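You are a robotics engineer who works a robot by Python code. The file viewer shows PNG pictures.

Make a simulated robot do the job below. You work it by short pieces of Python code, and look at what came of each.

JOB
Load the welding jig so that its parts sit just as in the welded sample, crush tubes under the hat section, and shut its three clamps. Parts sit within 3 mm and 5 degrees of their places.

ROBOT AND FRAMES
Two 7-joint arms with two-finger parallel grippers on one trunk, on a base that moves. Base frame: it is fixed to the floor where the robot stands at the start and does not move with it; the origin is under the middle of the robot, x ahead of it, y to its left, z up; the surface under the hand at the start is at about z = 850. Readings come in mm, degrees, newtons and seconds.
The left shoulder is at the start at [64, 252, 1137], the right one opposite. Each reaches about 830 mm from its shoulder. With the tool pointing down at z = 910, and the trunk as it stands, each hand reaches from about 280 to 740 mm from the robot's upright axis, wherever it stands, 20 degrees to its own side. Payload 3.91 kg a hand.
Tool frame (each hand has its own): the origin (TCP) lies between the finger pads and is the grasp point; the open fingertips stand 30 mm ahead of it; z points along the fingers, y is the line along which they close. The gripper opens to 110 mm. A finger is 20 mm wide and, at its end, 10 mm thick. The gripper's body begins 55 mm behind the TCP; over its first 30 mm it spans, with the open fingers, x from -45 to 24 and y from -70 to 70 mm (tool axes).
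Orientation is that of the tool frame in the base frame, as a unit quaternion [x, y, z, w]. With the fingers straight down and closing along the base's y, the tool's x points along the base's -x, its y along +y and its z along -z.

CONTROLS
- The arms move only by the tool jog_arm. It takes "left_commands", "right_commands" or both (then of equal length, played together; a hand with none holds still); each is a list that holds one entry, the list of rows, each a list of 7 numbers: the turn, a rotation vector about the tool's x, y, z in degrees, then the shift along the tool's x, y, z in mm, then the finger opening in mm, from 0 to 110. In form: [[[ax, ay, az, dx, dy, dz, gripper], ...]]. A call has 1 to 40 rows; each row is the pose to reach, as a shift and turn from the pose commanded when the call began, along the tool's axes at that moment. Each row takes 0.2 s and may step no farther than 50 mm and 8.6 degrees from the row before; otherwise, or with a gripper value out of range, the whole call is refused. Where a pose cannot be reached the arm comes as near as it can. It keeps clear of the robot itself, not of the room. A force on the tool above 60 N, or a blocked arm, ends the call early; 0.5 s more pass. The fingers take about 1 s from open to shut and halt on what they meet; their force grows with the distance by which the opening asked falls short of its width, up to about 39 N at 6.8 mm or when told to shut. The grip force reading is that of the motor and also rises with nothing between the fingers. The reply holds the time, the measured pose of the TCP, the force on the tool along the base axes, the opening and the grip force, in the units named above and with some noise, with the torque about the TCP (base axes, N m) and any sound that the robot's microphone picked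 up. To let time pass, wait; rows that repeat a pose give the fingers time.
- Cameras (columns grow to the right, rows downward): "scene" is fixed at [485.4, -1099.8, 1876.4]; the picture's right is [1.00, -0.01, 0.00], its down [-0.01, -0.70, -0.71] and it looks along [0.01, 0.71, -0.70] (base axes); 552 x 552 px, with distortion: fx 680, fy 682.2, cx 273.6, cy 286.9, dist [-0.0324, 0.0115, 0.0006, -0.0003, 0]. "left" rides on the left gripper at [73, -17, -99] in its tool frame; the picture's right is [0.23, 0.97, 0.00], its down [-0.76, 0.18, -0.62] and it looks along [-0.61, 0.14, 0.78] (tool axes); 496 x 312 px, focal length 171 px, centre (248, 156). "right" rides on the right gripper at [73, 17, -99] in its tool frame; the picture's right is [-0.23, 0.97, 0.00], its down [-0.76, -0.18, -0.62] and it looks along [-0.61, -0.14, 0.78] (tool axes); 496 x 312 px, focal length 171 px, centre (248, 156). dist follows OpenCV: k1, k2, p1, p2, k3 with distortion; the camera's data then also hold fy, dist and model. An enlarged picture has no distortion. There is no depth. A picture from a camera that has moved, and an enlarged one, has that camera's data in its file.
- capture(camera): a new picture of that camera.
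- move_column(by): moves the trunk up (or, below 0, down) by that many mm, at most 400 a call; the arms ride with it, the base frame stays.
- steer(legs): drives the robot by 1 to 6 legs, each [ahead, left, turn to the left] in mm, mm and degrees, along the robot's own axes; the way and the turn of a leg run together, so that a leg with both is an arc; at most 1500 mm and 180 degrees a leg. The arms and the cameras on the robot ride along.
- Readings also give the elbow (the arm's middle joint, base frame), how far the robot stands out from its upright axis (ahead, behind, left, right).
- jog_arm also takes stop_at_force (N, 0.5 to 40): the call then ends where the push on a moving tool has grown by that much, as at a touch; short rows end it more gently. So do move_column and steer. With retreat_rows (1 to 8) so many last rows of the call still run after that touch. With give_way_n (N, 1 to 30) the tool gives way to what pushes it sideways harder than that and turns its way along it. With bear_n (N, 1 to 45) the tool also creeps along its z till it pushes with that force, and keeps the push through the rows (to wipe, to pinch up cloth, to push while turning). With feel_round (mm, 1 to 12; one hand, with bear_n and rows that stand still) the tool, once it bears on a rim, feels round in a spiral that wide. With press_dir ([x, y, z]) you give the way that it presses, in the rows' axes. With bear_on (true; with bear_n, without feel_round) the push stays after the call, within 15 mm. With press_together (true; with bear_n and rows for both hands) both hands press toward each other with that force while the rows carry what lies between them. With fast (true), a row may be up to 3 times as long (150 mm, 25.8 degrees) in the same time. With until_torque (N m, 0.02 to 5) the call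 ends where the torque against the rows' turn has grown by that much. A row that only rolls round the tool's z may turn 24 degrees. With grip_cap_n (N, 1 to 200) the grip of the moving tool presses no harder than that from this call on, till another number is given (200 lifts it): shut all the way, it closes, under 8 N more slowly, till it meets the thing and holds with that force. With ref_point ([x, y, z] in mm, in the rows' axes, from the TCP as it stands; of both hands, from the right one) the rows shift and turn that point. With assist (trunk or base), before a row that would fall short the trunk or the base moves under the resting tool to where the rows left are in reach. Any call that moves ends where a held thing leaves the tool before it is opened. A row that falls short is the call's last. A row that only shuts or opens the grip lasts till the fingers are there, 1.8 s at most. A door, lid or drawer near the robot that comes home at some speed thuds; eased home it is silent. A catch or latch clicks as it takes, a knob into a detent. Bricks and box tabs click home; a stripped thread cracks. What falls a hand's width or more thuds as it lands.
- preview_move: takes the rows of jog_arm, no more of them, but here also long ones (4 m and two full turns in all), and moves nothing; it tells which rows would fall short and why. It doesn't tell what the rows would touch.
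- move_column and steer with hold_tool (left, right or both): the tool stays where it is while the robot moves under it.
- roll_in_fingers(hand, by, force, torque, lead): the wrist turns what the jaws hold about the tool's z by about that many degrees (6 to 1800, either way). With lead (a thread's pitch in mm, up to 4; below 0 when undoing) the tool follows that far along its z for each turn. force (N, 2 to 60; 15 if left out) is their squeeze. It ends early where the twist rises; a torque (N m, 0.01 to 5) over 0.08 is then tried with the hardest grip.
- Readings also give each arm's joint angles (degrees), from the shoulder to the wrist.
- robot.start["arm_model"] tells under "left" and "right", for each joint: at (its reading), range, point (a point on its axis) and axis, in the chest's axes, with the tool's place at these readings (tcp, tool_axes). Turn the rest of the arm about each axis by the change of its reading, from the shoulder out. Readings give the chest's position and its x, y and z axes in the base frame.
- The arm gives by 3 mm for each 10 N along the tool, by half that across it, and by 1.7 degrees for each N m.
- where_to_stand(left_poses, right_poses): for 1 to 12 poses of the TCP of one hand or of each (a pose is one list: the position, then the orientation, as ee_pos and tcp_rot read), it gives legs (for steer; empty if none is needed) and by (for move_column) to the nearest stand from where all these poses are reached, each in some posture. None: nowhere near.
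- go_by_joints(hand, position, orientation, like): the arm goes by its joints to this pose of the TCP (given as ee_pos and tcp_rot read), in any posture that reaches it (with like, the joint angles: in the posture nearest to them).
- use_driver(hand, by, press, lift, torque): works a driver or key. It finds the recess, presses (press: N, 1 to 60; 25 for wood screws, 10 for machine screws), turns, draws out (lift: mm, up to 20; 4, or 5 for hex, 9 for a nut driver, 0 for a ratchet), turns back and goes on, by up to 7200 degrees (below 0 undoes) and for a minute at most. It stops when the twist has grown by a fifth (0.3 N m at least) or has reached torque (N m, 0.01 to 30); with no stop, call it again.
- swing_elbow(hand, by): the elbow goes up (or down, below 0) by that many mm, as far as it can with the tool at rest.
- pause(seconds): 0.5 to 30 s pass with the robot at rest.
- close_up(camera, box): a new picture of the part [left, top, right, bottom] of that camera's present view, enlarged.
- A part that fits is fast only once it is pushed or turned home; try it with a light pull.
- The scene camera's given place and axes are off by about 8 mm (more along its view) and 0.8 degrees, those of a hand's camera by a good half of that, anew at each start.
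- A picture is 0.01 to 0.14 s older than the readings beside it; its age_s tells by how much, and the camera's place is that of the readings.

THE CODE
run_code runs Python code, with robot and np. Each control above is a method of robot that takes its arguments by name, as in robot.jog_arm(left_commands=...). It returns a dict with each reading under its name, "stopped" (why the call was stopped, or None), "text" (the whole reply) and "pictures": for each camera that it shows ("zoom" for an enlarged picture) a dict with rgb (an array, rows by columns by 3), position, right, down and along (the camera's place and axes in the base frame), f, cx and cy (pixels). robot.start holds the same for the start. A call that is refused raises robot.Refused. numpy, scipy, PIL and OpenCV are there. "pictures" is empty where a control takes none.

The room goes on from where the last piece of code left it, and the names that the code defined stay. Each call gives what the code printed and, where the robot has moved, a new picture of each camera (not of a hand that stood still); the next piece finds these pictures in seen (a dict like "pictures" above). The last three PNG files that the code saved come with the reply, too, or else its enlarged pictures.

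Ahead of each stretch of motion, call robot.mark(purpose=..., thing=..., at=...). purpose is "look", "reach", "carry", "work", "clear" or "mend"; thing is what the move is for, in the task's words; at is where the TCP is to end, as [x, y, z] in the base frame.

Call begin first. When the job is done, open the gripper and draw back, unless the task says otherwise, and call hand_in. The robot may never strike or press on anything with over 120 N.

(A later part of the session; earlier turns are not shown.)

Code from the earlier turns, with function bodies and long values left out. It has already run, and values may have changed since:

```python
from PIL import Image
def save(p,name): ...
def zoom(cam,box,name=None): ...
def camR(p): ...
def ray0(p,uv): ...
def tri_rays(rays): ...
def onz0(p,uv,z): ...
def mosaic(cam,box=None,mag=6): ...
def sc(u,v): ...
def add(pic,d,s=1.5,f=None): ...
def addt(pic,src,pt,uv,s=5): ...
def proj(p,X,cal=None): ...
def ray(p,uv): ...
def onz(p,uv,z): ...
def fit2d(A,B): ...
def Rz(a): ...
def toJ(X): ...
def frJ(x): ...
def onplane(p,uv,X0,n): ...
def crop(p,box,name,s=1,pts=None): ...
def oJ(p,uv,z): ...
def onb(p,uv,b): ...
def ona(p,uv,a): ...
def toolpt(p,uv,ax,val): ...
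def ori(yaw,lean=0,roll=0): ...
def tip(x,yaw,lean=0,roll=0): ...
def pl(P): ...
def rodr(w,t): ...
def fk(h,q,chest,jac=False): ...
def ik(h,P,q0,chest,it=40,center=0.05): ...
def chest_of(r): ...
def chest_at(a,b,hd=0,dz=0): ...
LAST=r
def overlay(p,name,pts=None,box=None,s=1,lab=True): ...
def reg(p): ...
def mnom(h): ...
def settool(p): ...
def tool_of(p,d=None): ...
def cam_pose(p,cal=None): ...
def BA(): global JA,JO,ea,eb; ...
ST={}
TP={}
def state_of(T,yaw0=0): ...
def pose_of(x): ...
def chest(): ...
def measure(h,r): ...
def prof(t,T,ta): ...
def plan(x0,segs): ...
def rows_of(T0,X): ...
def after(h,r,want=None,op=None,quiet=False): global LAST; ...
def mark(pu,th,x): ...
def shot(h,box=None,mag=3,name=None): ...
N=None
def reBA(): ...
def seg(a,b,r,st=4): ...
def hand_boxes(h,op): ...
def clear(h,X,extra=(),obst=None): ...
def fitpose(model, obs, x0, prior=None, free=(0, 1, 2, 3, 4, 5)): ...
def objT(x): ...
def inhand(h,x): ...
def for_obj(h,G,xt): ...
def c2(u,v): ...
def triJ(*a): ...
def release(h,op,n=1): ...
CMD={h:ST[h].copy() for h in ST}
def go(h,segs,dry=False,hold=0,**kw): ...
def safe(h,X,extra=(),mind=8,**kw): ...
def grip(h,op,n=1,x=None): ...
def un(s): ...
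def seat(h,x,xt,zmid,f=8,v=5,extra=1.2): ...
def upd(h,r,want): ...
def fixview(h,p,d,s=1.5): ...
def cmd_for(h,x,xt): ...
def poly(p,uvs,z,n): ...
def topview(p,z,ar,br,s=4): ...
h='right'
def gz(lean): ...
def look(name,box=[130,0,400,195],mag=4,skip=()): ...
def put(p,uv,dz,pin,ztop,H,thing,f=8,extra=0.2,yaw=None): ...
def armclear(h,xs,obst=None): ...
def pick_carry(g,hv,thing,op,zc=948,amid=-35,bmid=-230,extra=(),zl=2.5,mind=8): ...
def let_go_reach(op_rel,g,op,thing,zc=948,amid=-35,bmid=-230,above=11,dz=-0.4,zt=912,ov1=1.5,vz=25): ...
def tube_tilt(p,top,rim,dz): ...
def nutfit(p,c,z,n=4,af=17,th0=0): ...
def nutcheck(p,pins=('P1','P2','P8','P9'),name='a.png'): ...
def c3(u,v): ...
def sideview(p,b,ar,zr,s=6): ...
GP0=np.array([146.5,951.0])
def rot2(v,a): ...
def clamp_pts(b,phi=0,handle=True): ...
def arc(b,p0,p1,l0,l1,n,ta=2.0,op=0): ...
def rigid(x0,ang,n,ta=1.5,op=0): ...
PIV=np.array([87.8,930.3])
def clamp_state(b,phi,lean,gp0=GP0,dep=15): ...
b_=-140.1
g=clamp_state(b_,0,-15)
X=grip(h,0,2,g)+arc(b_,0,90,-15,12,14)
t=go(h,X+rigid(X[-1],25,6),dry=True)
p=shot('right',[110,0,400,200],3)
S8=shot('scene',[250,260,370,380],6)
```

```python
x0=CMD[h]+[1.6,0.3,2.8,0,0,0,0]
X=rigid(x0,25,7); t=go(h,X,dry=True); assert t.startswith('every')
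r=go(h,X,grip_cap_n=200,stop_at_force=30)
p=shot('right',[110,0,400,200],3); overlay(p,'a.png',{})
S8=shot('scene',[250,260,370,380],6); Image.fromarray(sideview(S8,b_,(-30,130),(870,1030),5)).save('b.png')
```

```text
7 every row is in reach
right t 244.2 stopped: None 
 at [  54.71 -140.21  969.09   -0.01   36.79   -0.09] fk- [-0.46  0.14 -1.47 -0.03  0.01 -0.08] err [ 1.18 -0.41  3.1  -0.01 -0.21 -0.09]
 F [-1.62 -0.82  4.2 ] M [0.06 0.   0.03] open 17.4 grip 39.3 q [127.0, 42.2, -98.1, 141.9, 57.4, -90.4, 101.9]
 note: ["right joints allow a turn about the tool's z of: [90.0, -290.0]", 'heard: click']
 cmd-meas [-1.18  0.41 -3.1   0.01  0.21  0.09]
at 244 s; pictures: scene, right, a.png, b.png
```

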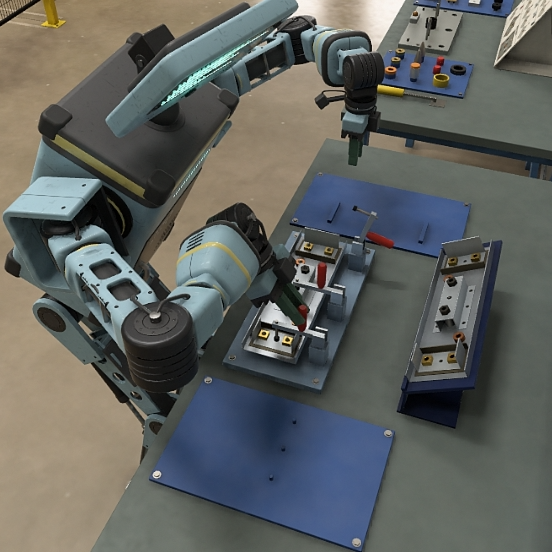

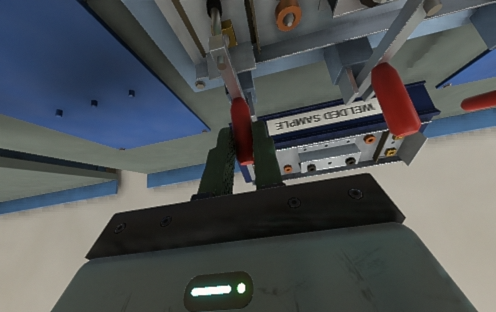

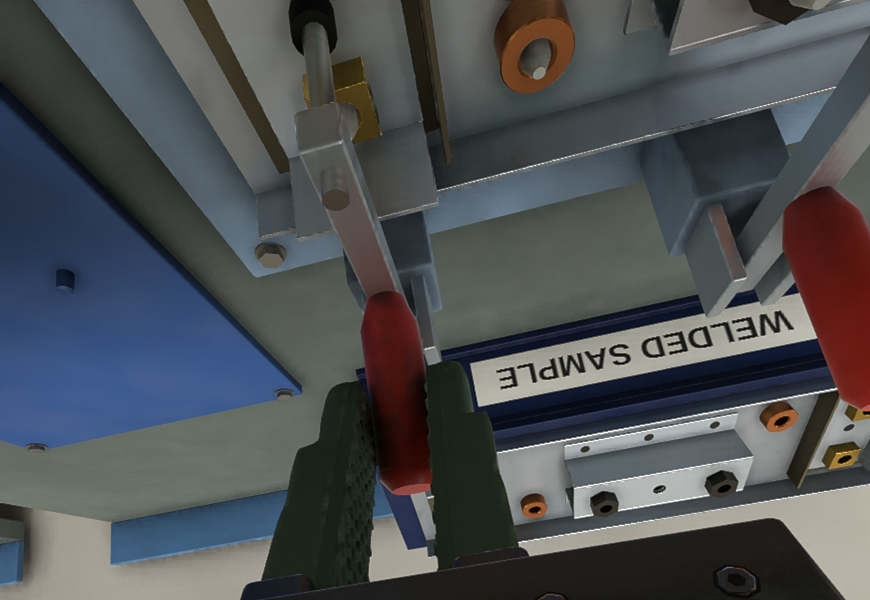

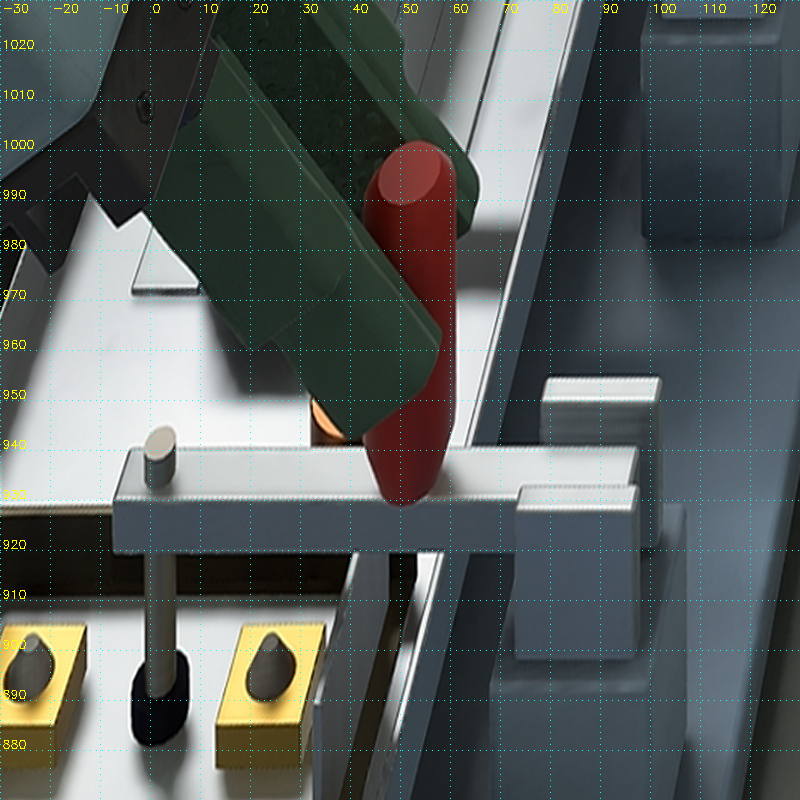

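```python
OBST=np.vstack([clamp_pts(-140,105),clamp_pts(-18,105),clamp_pts(140,0,False)])
XR=grip('right',38,1,CMD['right']+[0.5,0,2,0,0,0,0])
XR+=plan(XR[-1],[dict(x=[48,N,1030,N,22,N,N],v=25),dict(x=[-40,-430,1010,0,0,0,60],ov=1.5,v=36)])
TP['left']=measure('left',LAST); ST['left'][:6]=state_of(TP['left'],0); print(ST['left'],CMD['left']); CMD['left'][:6]=(CMD['left'][:6]+ST['left'][:6])/2
b_=140.1; g=clamp_state(b_,0,-15)
XL=plan(CMD['left'],[dict(x=[60,290,1050,N,-3,N,38],v=30),dict(x=[g[0]+14,g[1],N,0,-10,0,N],ov=2.5,v=34),dict(x=g+[N],ov=2.0,v=26,ta=2.5)])
n_=max(len(XL),len(XR)); XL+=[XL[-1]]*(n_-len(XL)); XR+=[XR[-1]]*(n_-len(XR))
cl,cr=clear('left',XL),clear('right',XR); print(cl,cr); assert min(cl)>12 and min(cr[1:])>5 and armclear('left',XL)>80
kw=dict(left_commands=[rows_of(pose_of(CMD['left']),XL)],right_commands=[rows_of(pose_of(CMD['right']),XR)])
t=robot.preview_move(**kw)['text']; print(t); assert t.startswith('every')
mark('reach','left clamp',g)
r=robot.jog_arm(**kw)
for h,X in(('right',XR),('left',XL)): after(h,r,X[-1],X[-1][6]); upd(h,r,X[-1])
p=shot('left',[100,0,390,200],3); overlay(p,'a.png',dict(g=frJ([GP0[0],b_,GP0[1]]),e=frJ([160,b_,947.5])))
```

```text
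[  19.78  339.04 1004.26   -0.23   -0.     -0.05   30.  ] [  20.55  339.62 1005.02   -0.2    -0.03    0.07   30.  ]
[149, 143, 133, 114, 91, 66, 44, 30, 29, 35, 29, 21, 22, 23, 20, 18] [-4, 9, 9, 9, 20, 30, 30, 34, 53, 81, 112, 144, 176, 208, 235, 249]
 forearm axis distance [280, 278, 278, 276, 268, 260, 252, 245, 237, 229, 215, 194, 173, 152, 140, 138] elbow [ -13.  364. 1144.] wrist [ 200.  140. 1149.]
every row is in reach
right t 247.8 stopped: None 
 at [ -39.68 -430.92 1009.52    0.04    0.15   -0.19] fk- [ 0.62  0.49  0.94  0.17 -0.05 -0.01] err [ 0.32 -0.92 -0.48  0.04  0.15 -0.19]
 F [-0.12 -0.26  0.2 ] M [ 0.02 -0.02 -0.01] open 58.2 grip 0.0 q [131.2, 91.2, -85.4, 125.2, 101.0, -105.3, 36.2]
 note: ["left joints allow a turn about the tool's z of: [220.0, -120.0]", "right joints allow a turn about the tool's z of: [130.0, -200.0]"]
 cmd-meas [-0.16  0.46  0.24 -0.02 -0.08  0.1 ]
left t 247.8 stopped: None 
 at [142.02 140.8  937.28   0.16 -15.21   0.17] fk- [ 0.14  0.76 -1.31 -0.04 -0.01  0.08] err [-0.6   0.7   0.77  0.16 -0.21  0.17]
 F [ 0.33 -0.31 -0.1 ] M [-0.03 -0.03  0.03] open 38.2 grip 0.2 q [120.9, 23.5, -94.1, 76.3, 106.3, -97.6, 52.5]
 note: ["left joints allow a turn about the tool's z of: [220.0, -120.0]", "right joints allow a turn about the tool's z of: [130.0, -200.0]"]
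 cmd-meas [ 0.3  -0.35 -0.38 -0.08  0.1  -0.08]
at 248 s; pictures: scene, right, left, a.png
```

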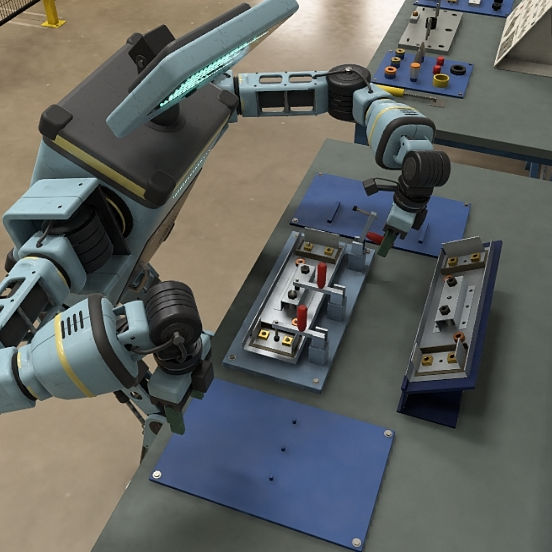

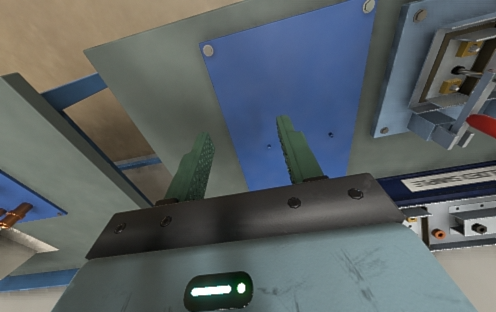

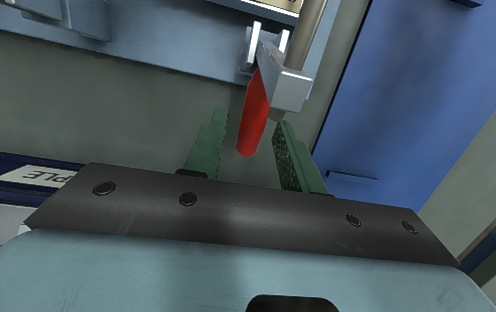

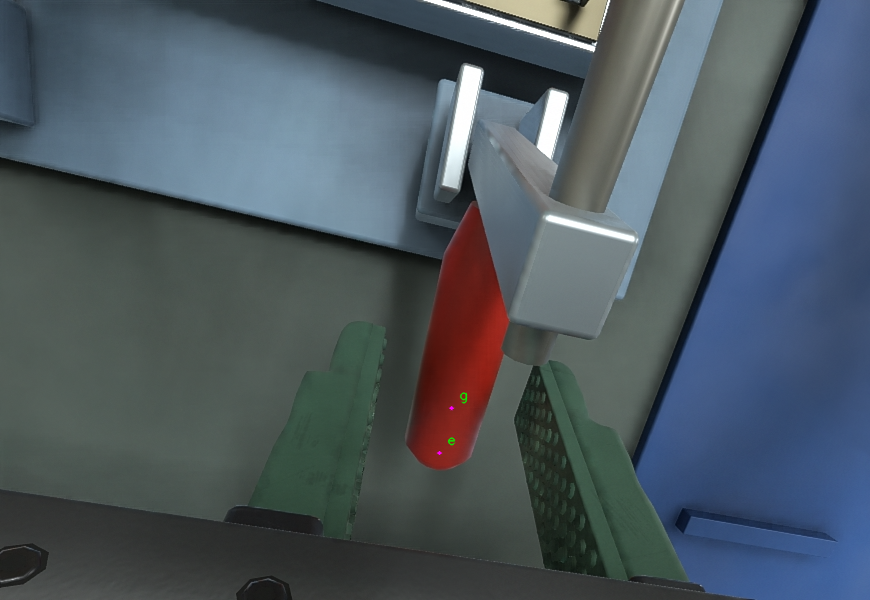

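```python
h='left'
X=grip(h,0,2,g)+arc(b_,0,90,-15,12,14)
t=go(h,X+rigid(X[-1],25,6),dry=True); assert t.startswith('every')
mark('work','left clamp',clamp_state(b_,110,36))
r=go(h,X,grip_cap_n=15,stop_at_force=25)
p=shot('left',[100,0,390,200],3); overlay(p,'a.png',{str(k_):frJ([(PIV+rot2(np.array([121,1010.])-PIV,k_))[0],b_,(PIV+rot2(np.array([121,1010.])-PIV,k_))[1]]) for k_ in (70,75,80,85,90)})
S8=shot('scene',[285,175,405,295],6); Image.fromarray(sideview(S8,b_,(-30,130),(870,1030),5)).save('b.png')
```

```text
22 every row is in reach
chest moved [ 218.2   34.4 1146.9]
left t 252.9 stopped: None 
 at [ 71.5  140.07 977.24   0.03  12.55   0.01] fk- [ 0.57 -1.09 -0.22 -0.15  0.03 -0.  ] err [ 1.28 -0.03  2.91  0.03  0.55  0.01]
 F [ 1.65 -5.57  4.8 ] M [ 0.08 -0.19 -0.18] open 17.6 grip 13.2 q [128.2, 37.7, -93.2, 119.5, 87.4, -86.8, 80.9]
 note: ["left joints allow a turn about the tool's z of: [250.0, -90.0]"]
 cmd-meas [-1.28  0.03 -2.91 -0.03 -0.55 -0.01]
at 253 s; pictures: scene, left, a.png, b.png
```

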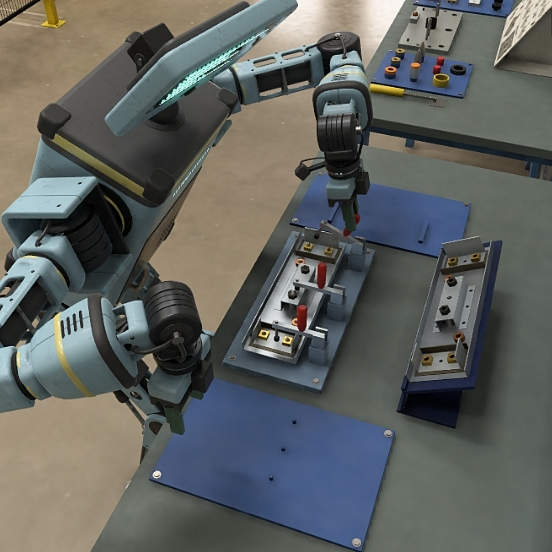

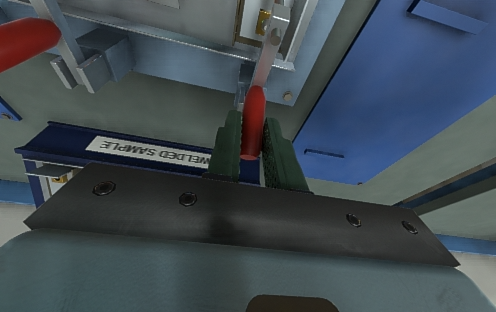

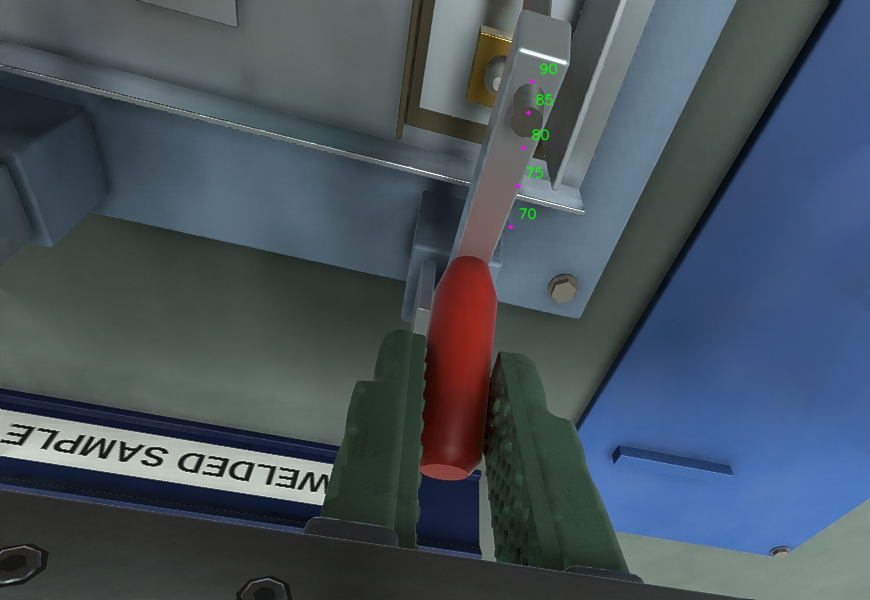

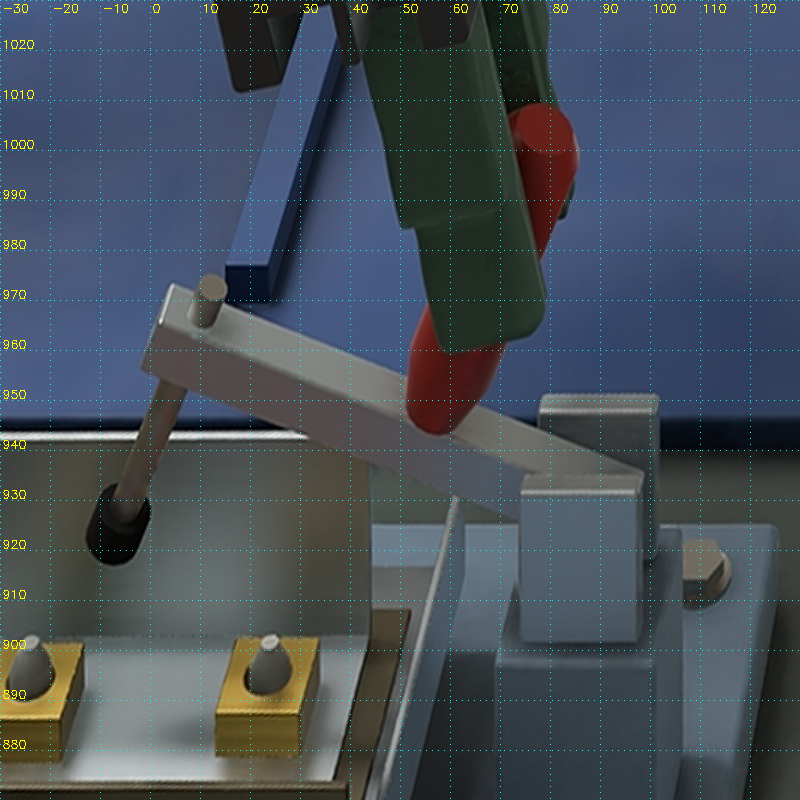

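```python
x0=CMD[h]+[1.0,-0.8,2.2,0,0,0,0]
X=rigid(x0,23,7); t=go(h,X,dry=True); assert t.startswith('every')
r=go(h,X,grip_cap_n=200,stop_at_force=30)
S8=shot('scene',[285,175,405,295],6); Image.fromarray(sideview(S8,b_,(-30,130),(870,1030),5)).save('b.png')
```

```text
7 every row is in reach
chest moved [ 218.5   35.6 1143.6]
left t 254.8 stopped: None 
 at [ 56.56 138.86 967.96   0.16  34.57   0.21] fk- [-0.99  1.02 -1.7   0.06 -0.04 -0.05] err [ 2.09 -0.44  1.59  0.16 -0.43  0.21]
 F [3.91 0.39 5.3 ] M [0.15 0.37 0.04] open 17.5 grip 39.2 q [128.6, 39.2, -98.9, 138.4, 60.7, -87.7, 100.5]
 note: ["left joints allow a turn about the tool's z of: [290.0, -90.0]", 'heard: click']
 cmd-meas [-2.09  0.44 -1.59 -0.16  0.43 -0.21]
at 255 s; pictures: scene, left, b.png
```

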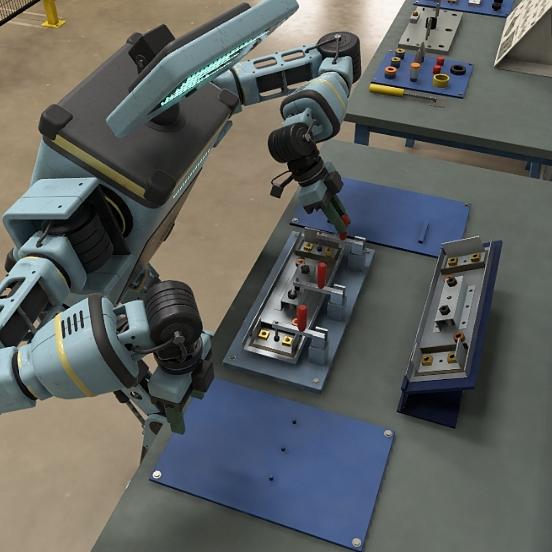

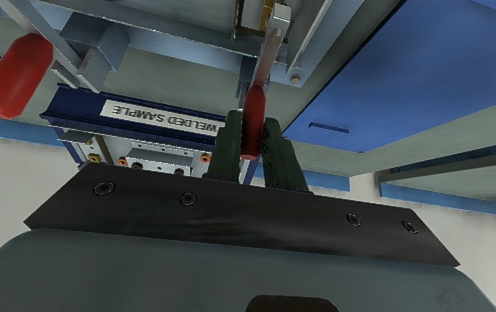

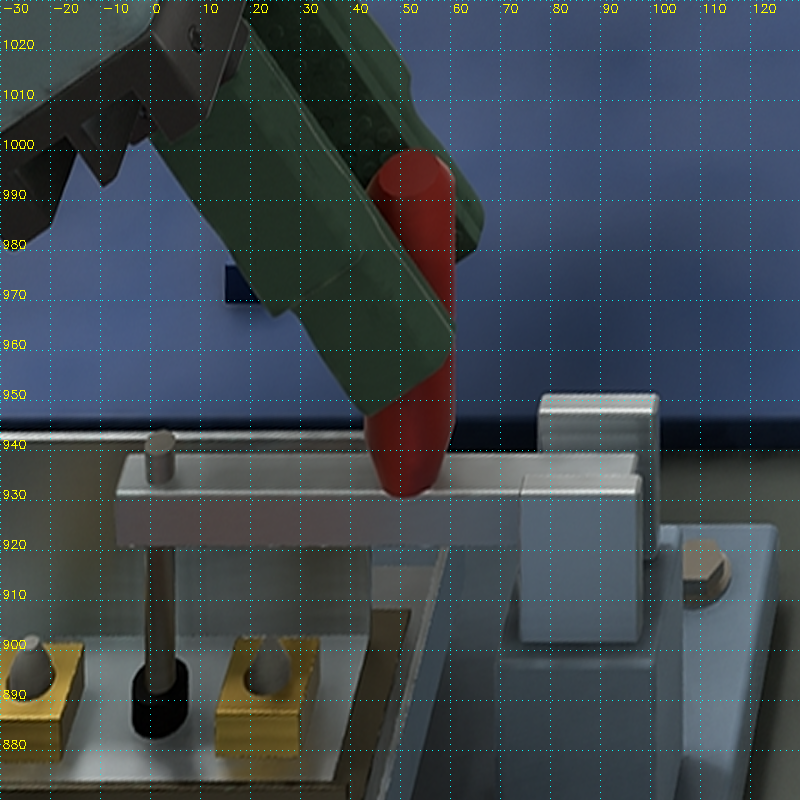

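```python
OBST=np.vstack([clamp_pts(-140,105),clamp_pts(-18,105),clamp_pts(140,105)])
X=grip(h,38,1,CMD[h]+[1,0,1.5,0,0,0,0])
X+=plan(X[-1],[dict(x=[48,N,1030,N,22,N,N],v=25),dict(x=[-20,370,1030,0,0,0,70],ov=1.5,v=36)])
c=clear(h,X); print(c); assert min(c[1:])>5 and go(h,X,dry=True).startswith('every')
mark('clear','left clamp',X[-1]); go(h,X)
SF=shot('scene',[225,205,515,430],6); overlay(SF,'a.png',{})
nutcheck(SF,('P1','P2','P8','P9','P4','P6'),'b.png')
Image.fromarray(np.hstack([sideview(SF,b,(-30,110),(870,1010),4) for b in (-140,-18,140)])).save('c.png')
```

```text
[-5, 8, 8, 9, 20, 31, 32, 37, 57, 84, 114, 145, 172, 187]
14 every row is in reach
left t 257.8 stopped: None 
 at [ -21.04  369.94 1030.8    -0.04    0.16    0.05] fk- [-0.25  0.61 -2.14 -0.01 -0.05  0.07] err [-1.04 -0.06  0.8  -0.04  0.16  0.05]
 F [0.28 0.96 0.1 ] M [-0.01  0.01  0.01] open 69.7 grip 0.0 q [134.4, 77.6, -87.0, 125.3, 105.0, -103.9, 48.7]
 note: ["left joints allow a turn about the tool's z of: [220.0, -120.0]"]
 cmd-meas [ 0.52  0.03 -0.4   0.02 -0.08 -0.02]
P1 (array([ -24.51, -139.48,   -0.  ,   16.41]), np.float64(-48.7))
P2 (array([  23.7 , -139.45,    1.05,   16.65]), np.float64(-44.4))
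P8 (array([-24.  , 139.35,   0.58,  16.83]), np.float64(-36.8))
P9 (array([ 23.2 , 140.68,  -0.46,  16.88]), np.float64(-28.8))
P4 (array([ -0.76, -39.8 ,  29.73,  17.41]), np.float64(-52.8))
P6 (array([ 0.23, 39.53, 29.37, 17.43]), np.float64(-59.3))
at 258 s; pictures: scene, left, a.png, c.png
```

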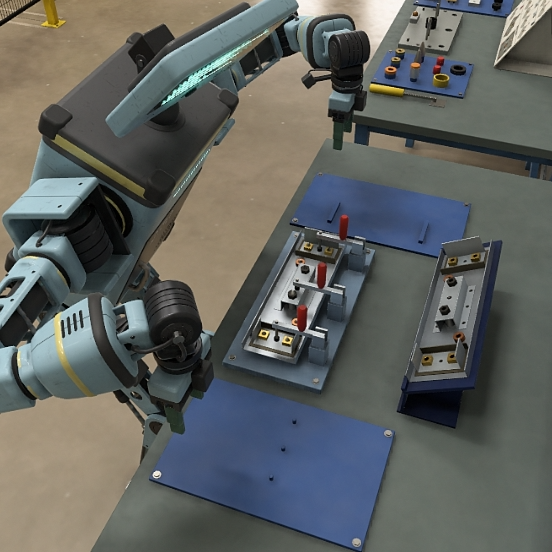

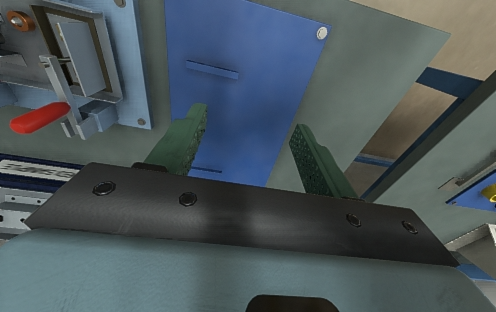

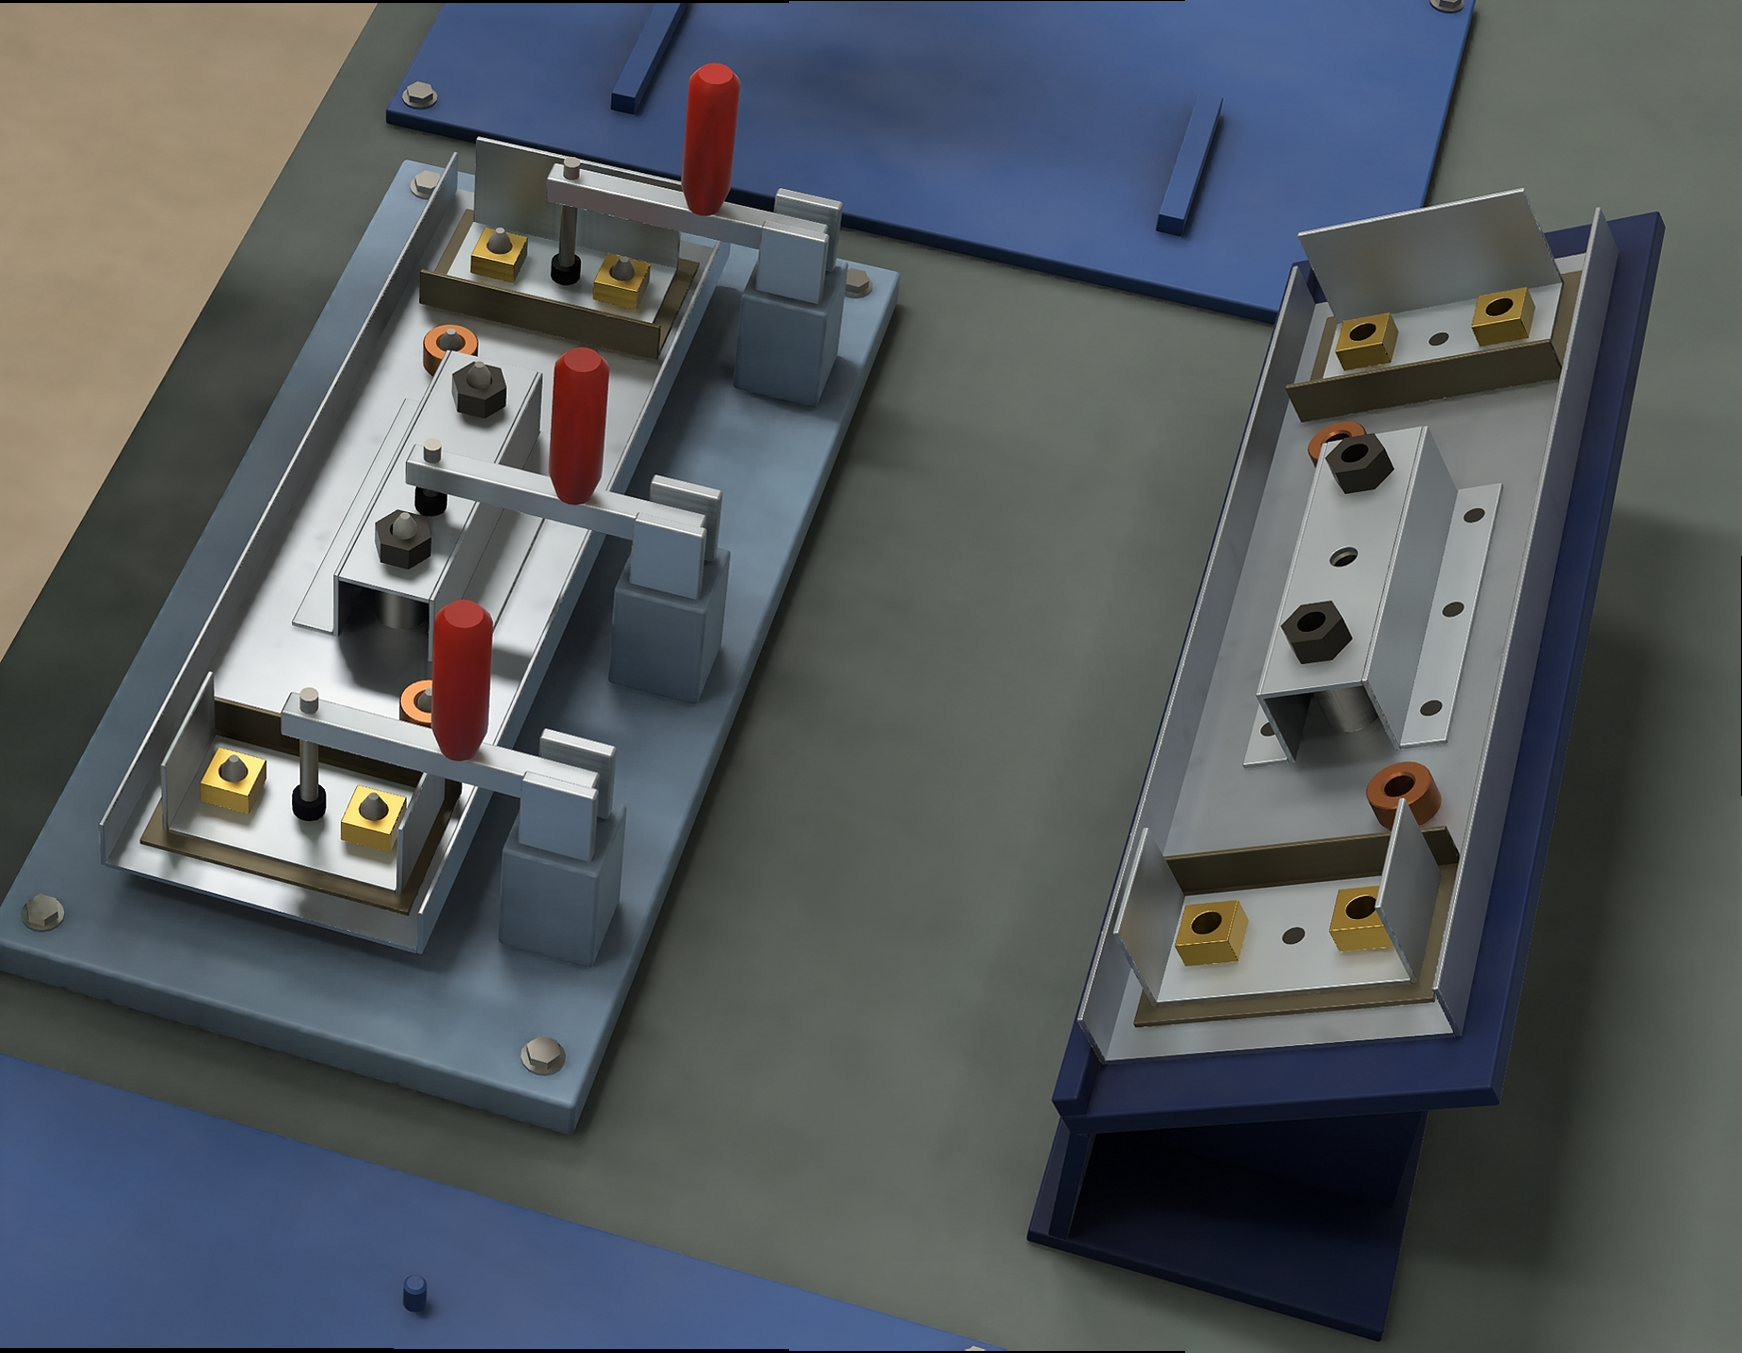

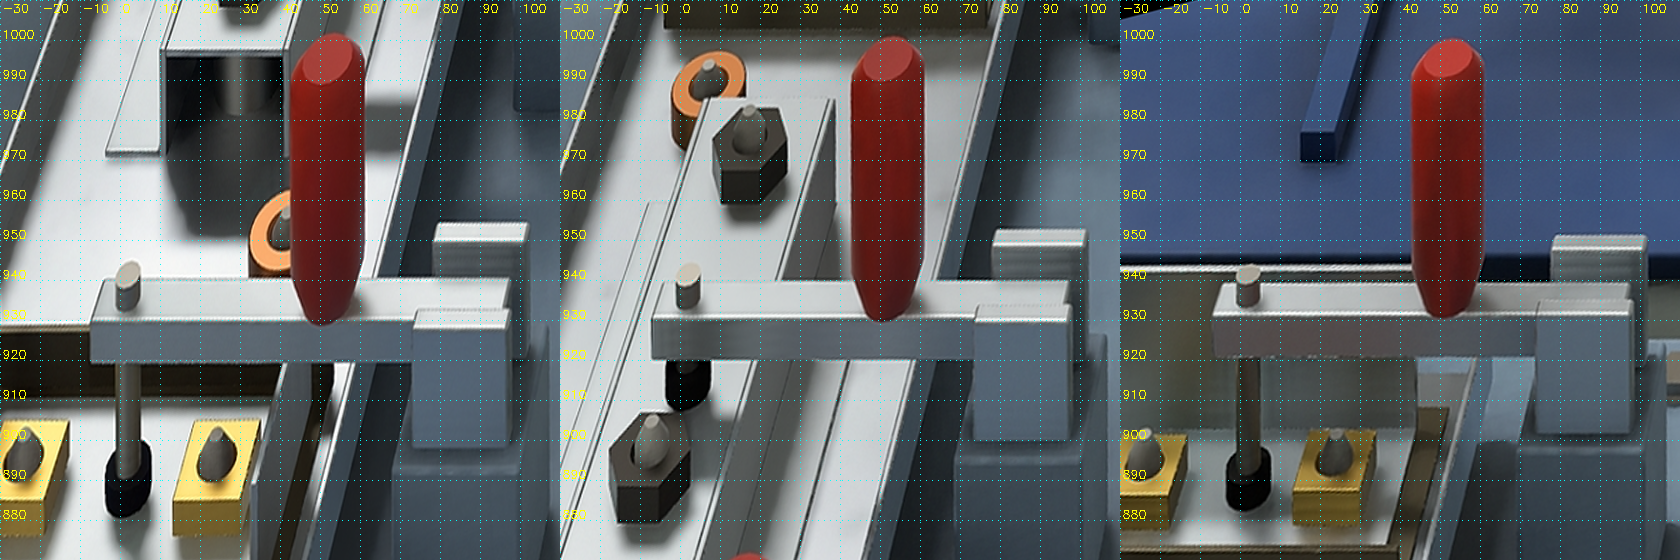

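Request:
hand_in()

```text
Handed in.
```

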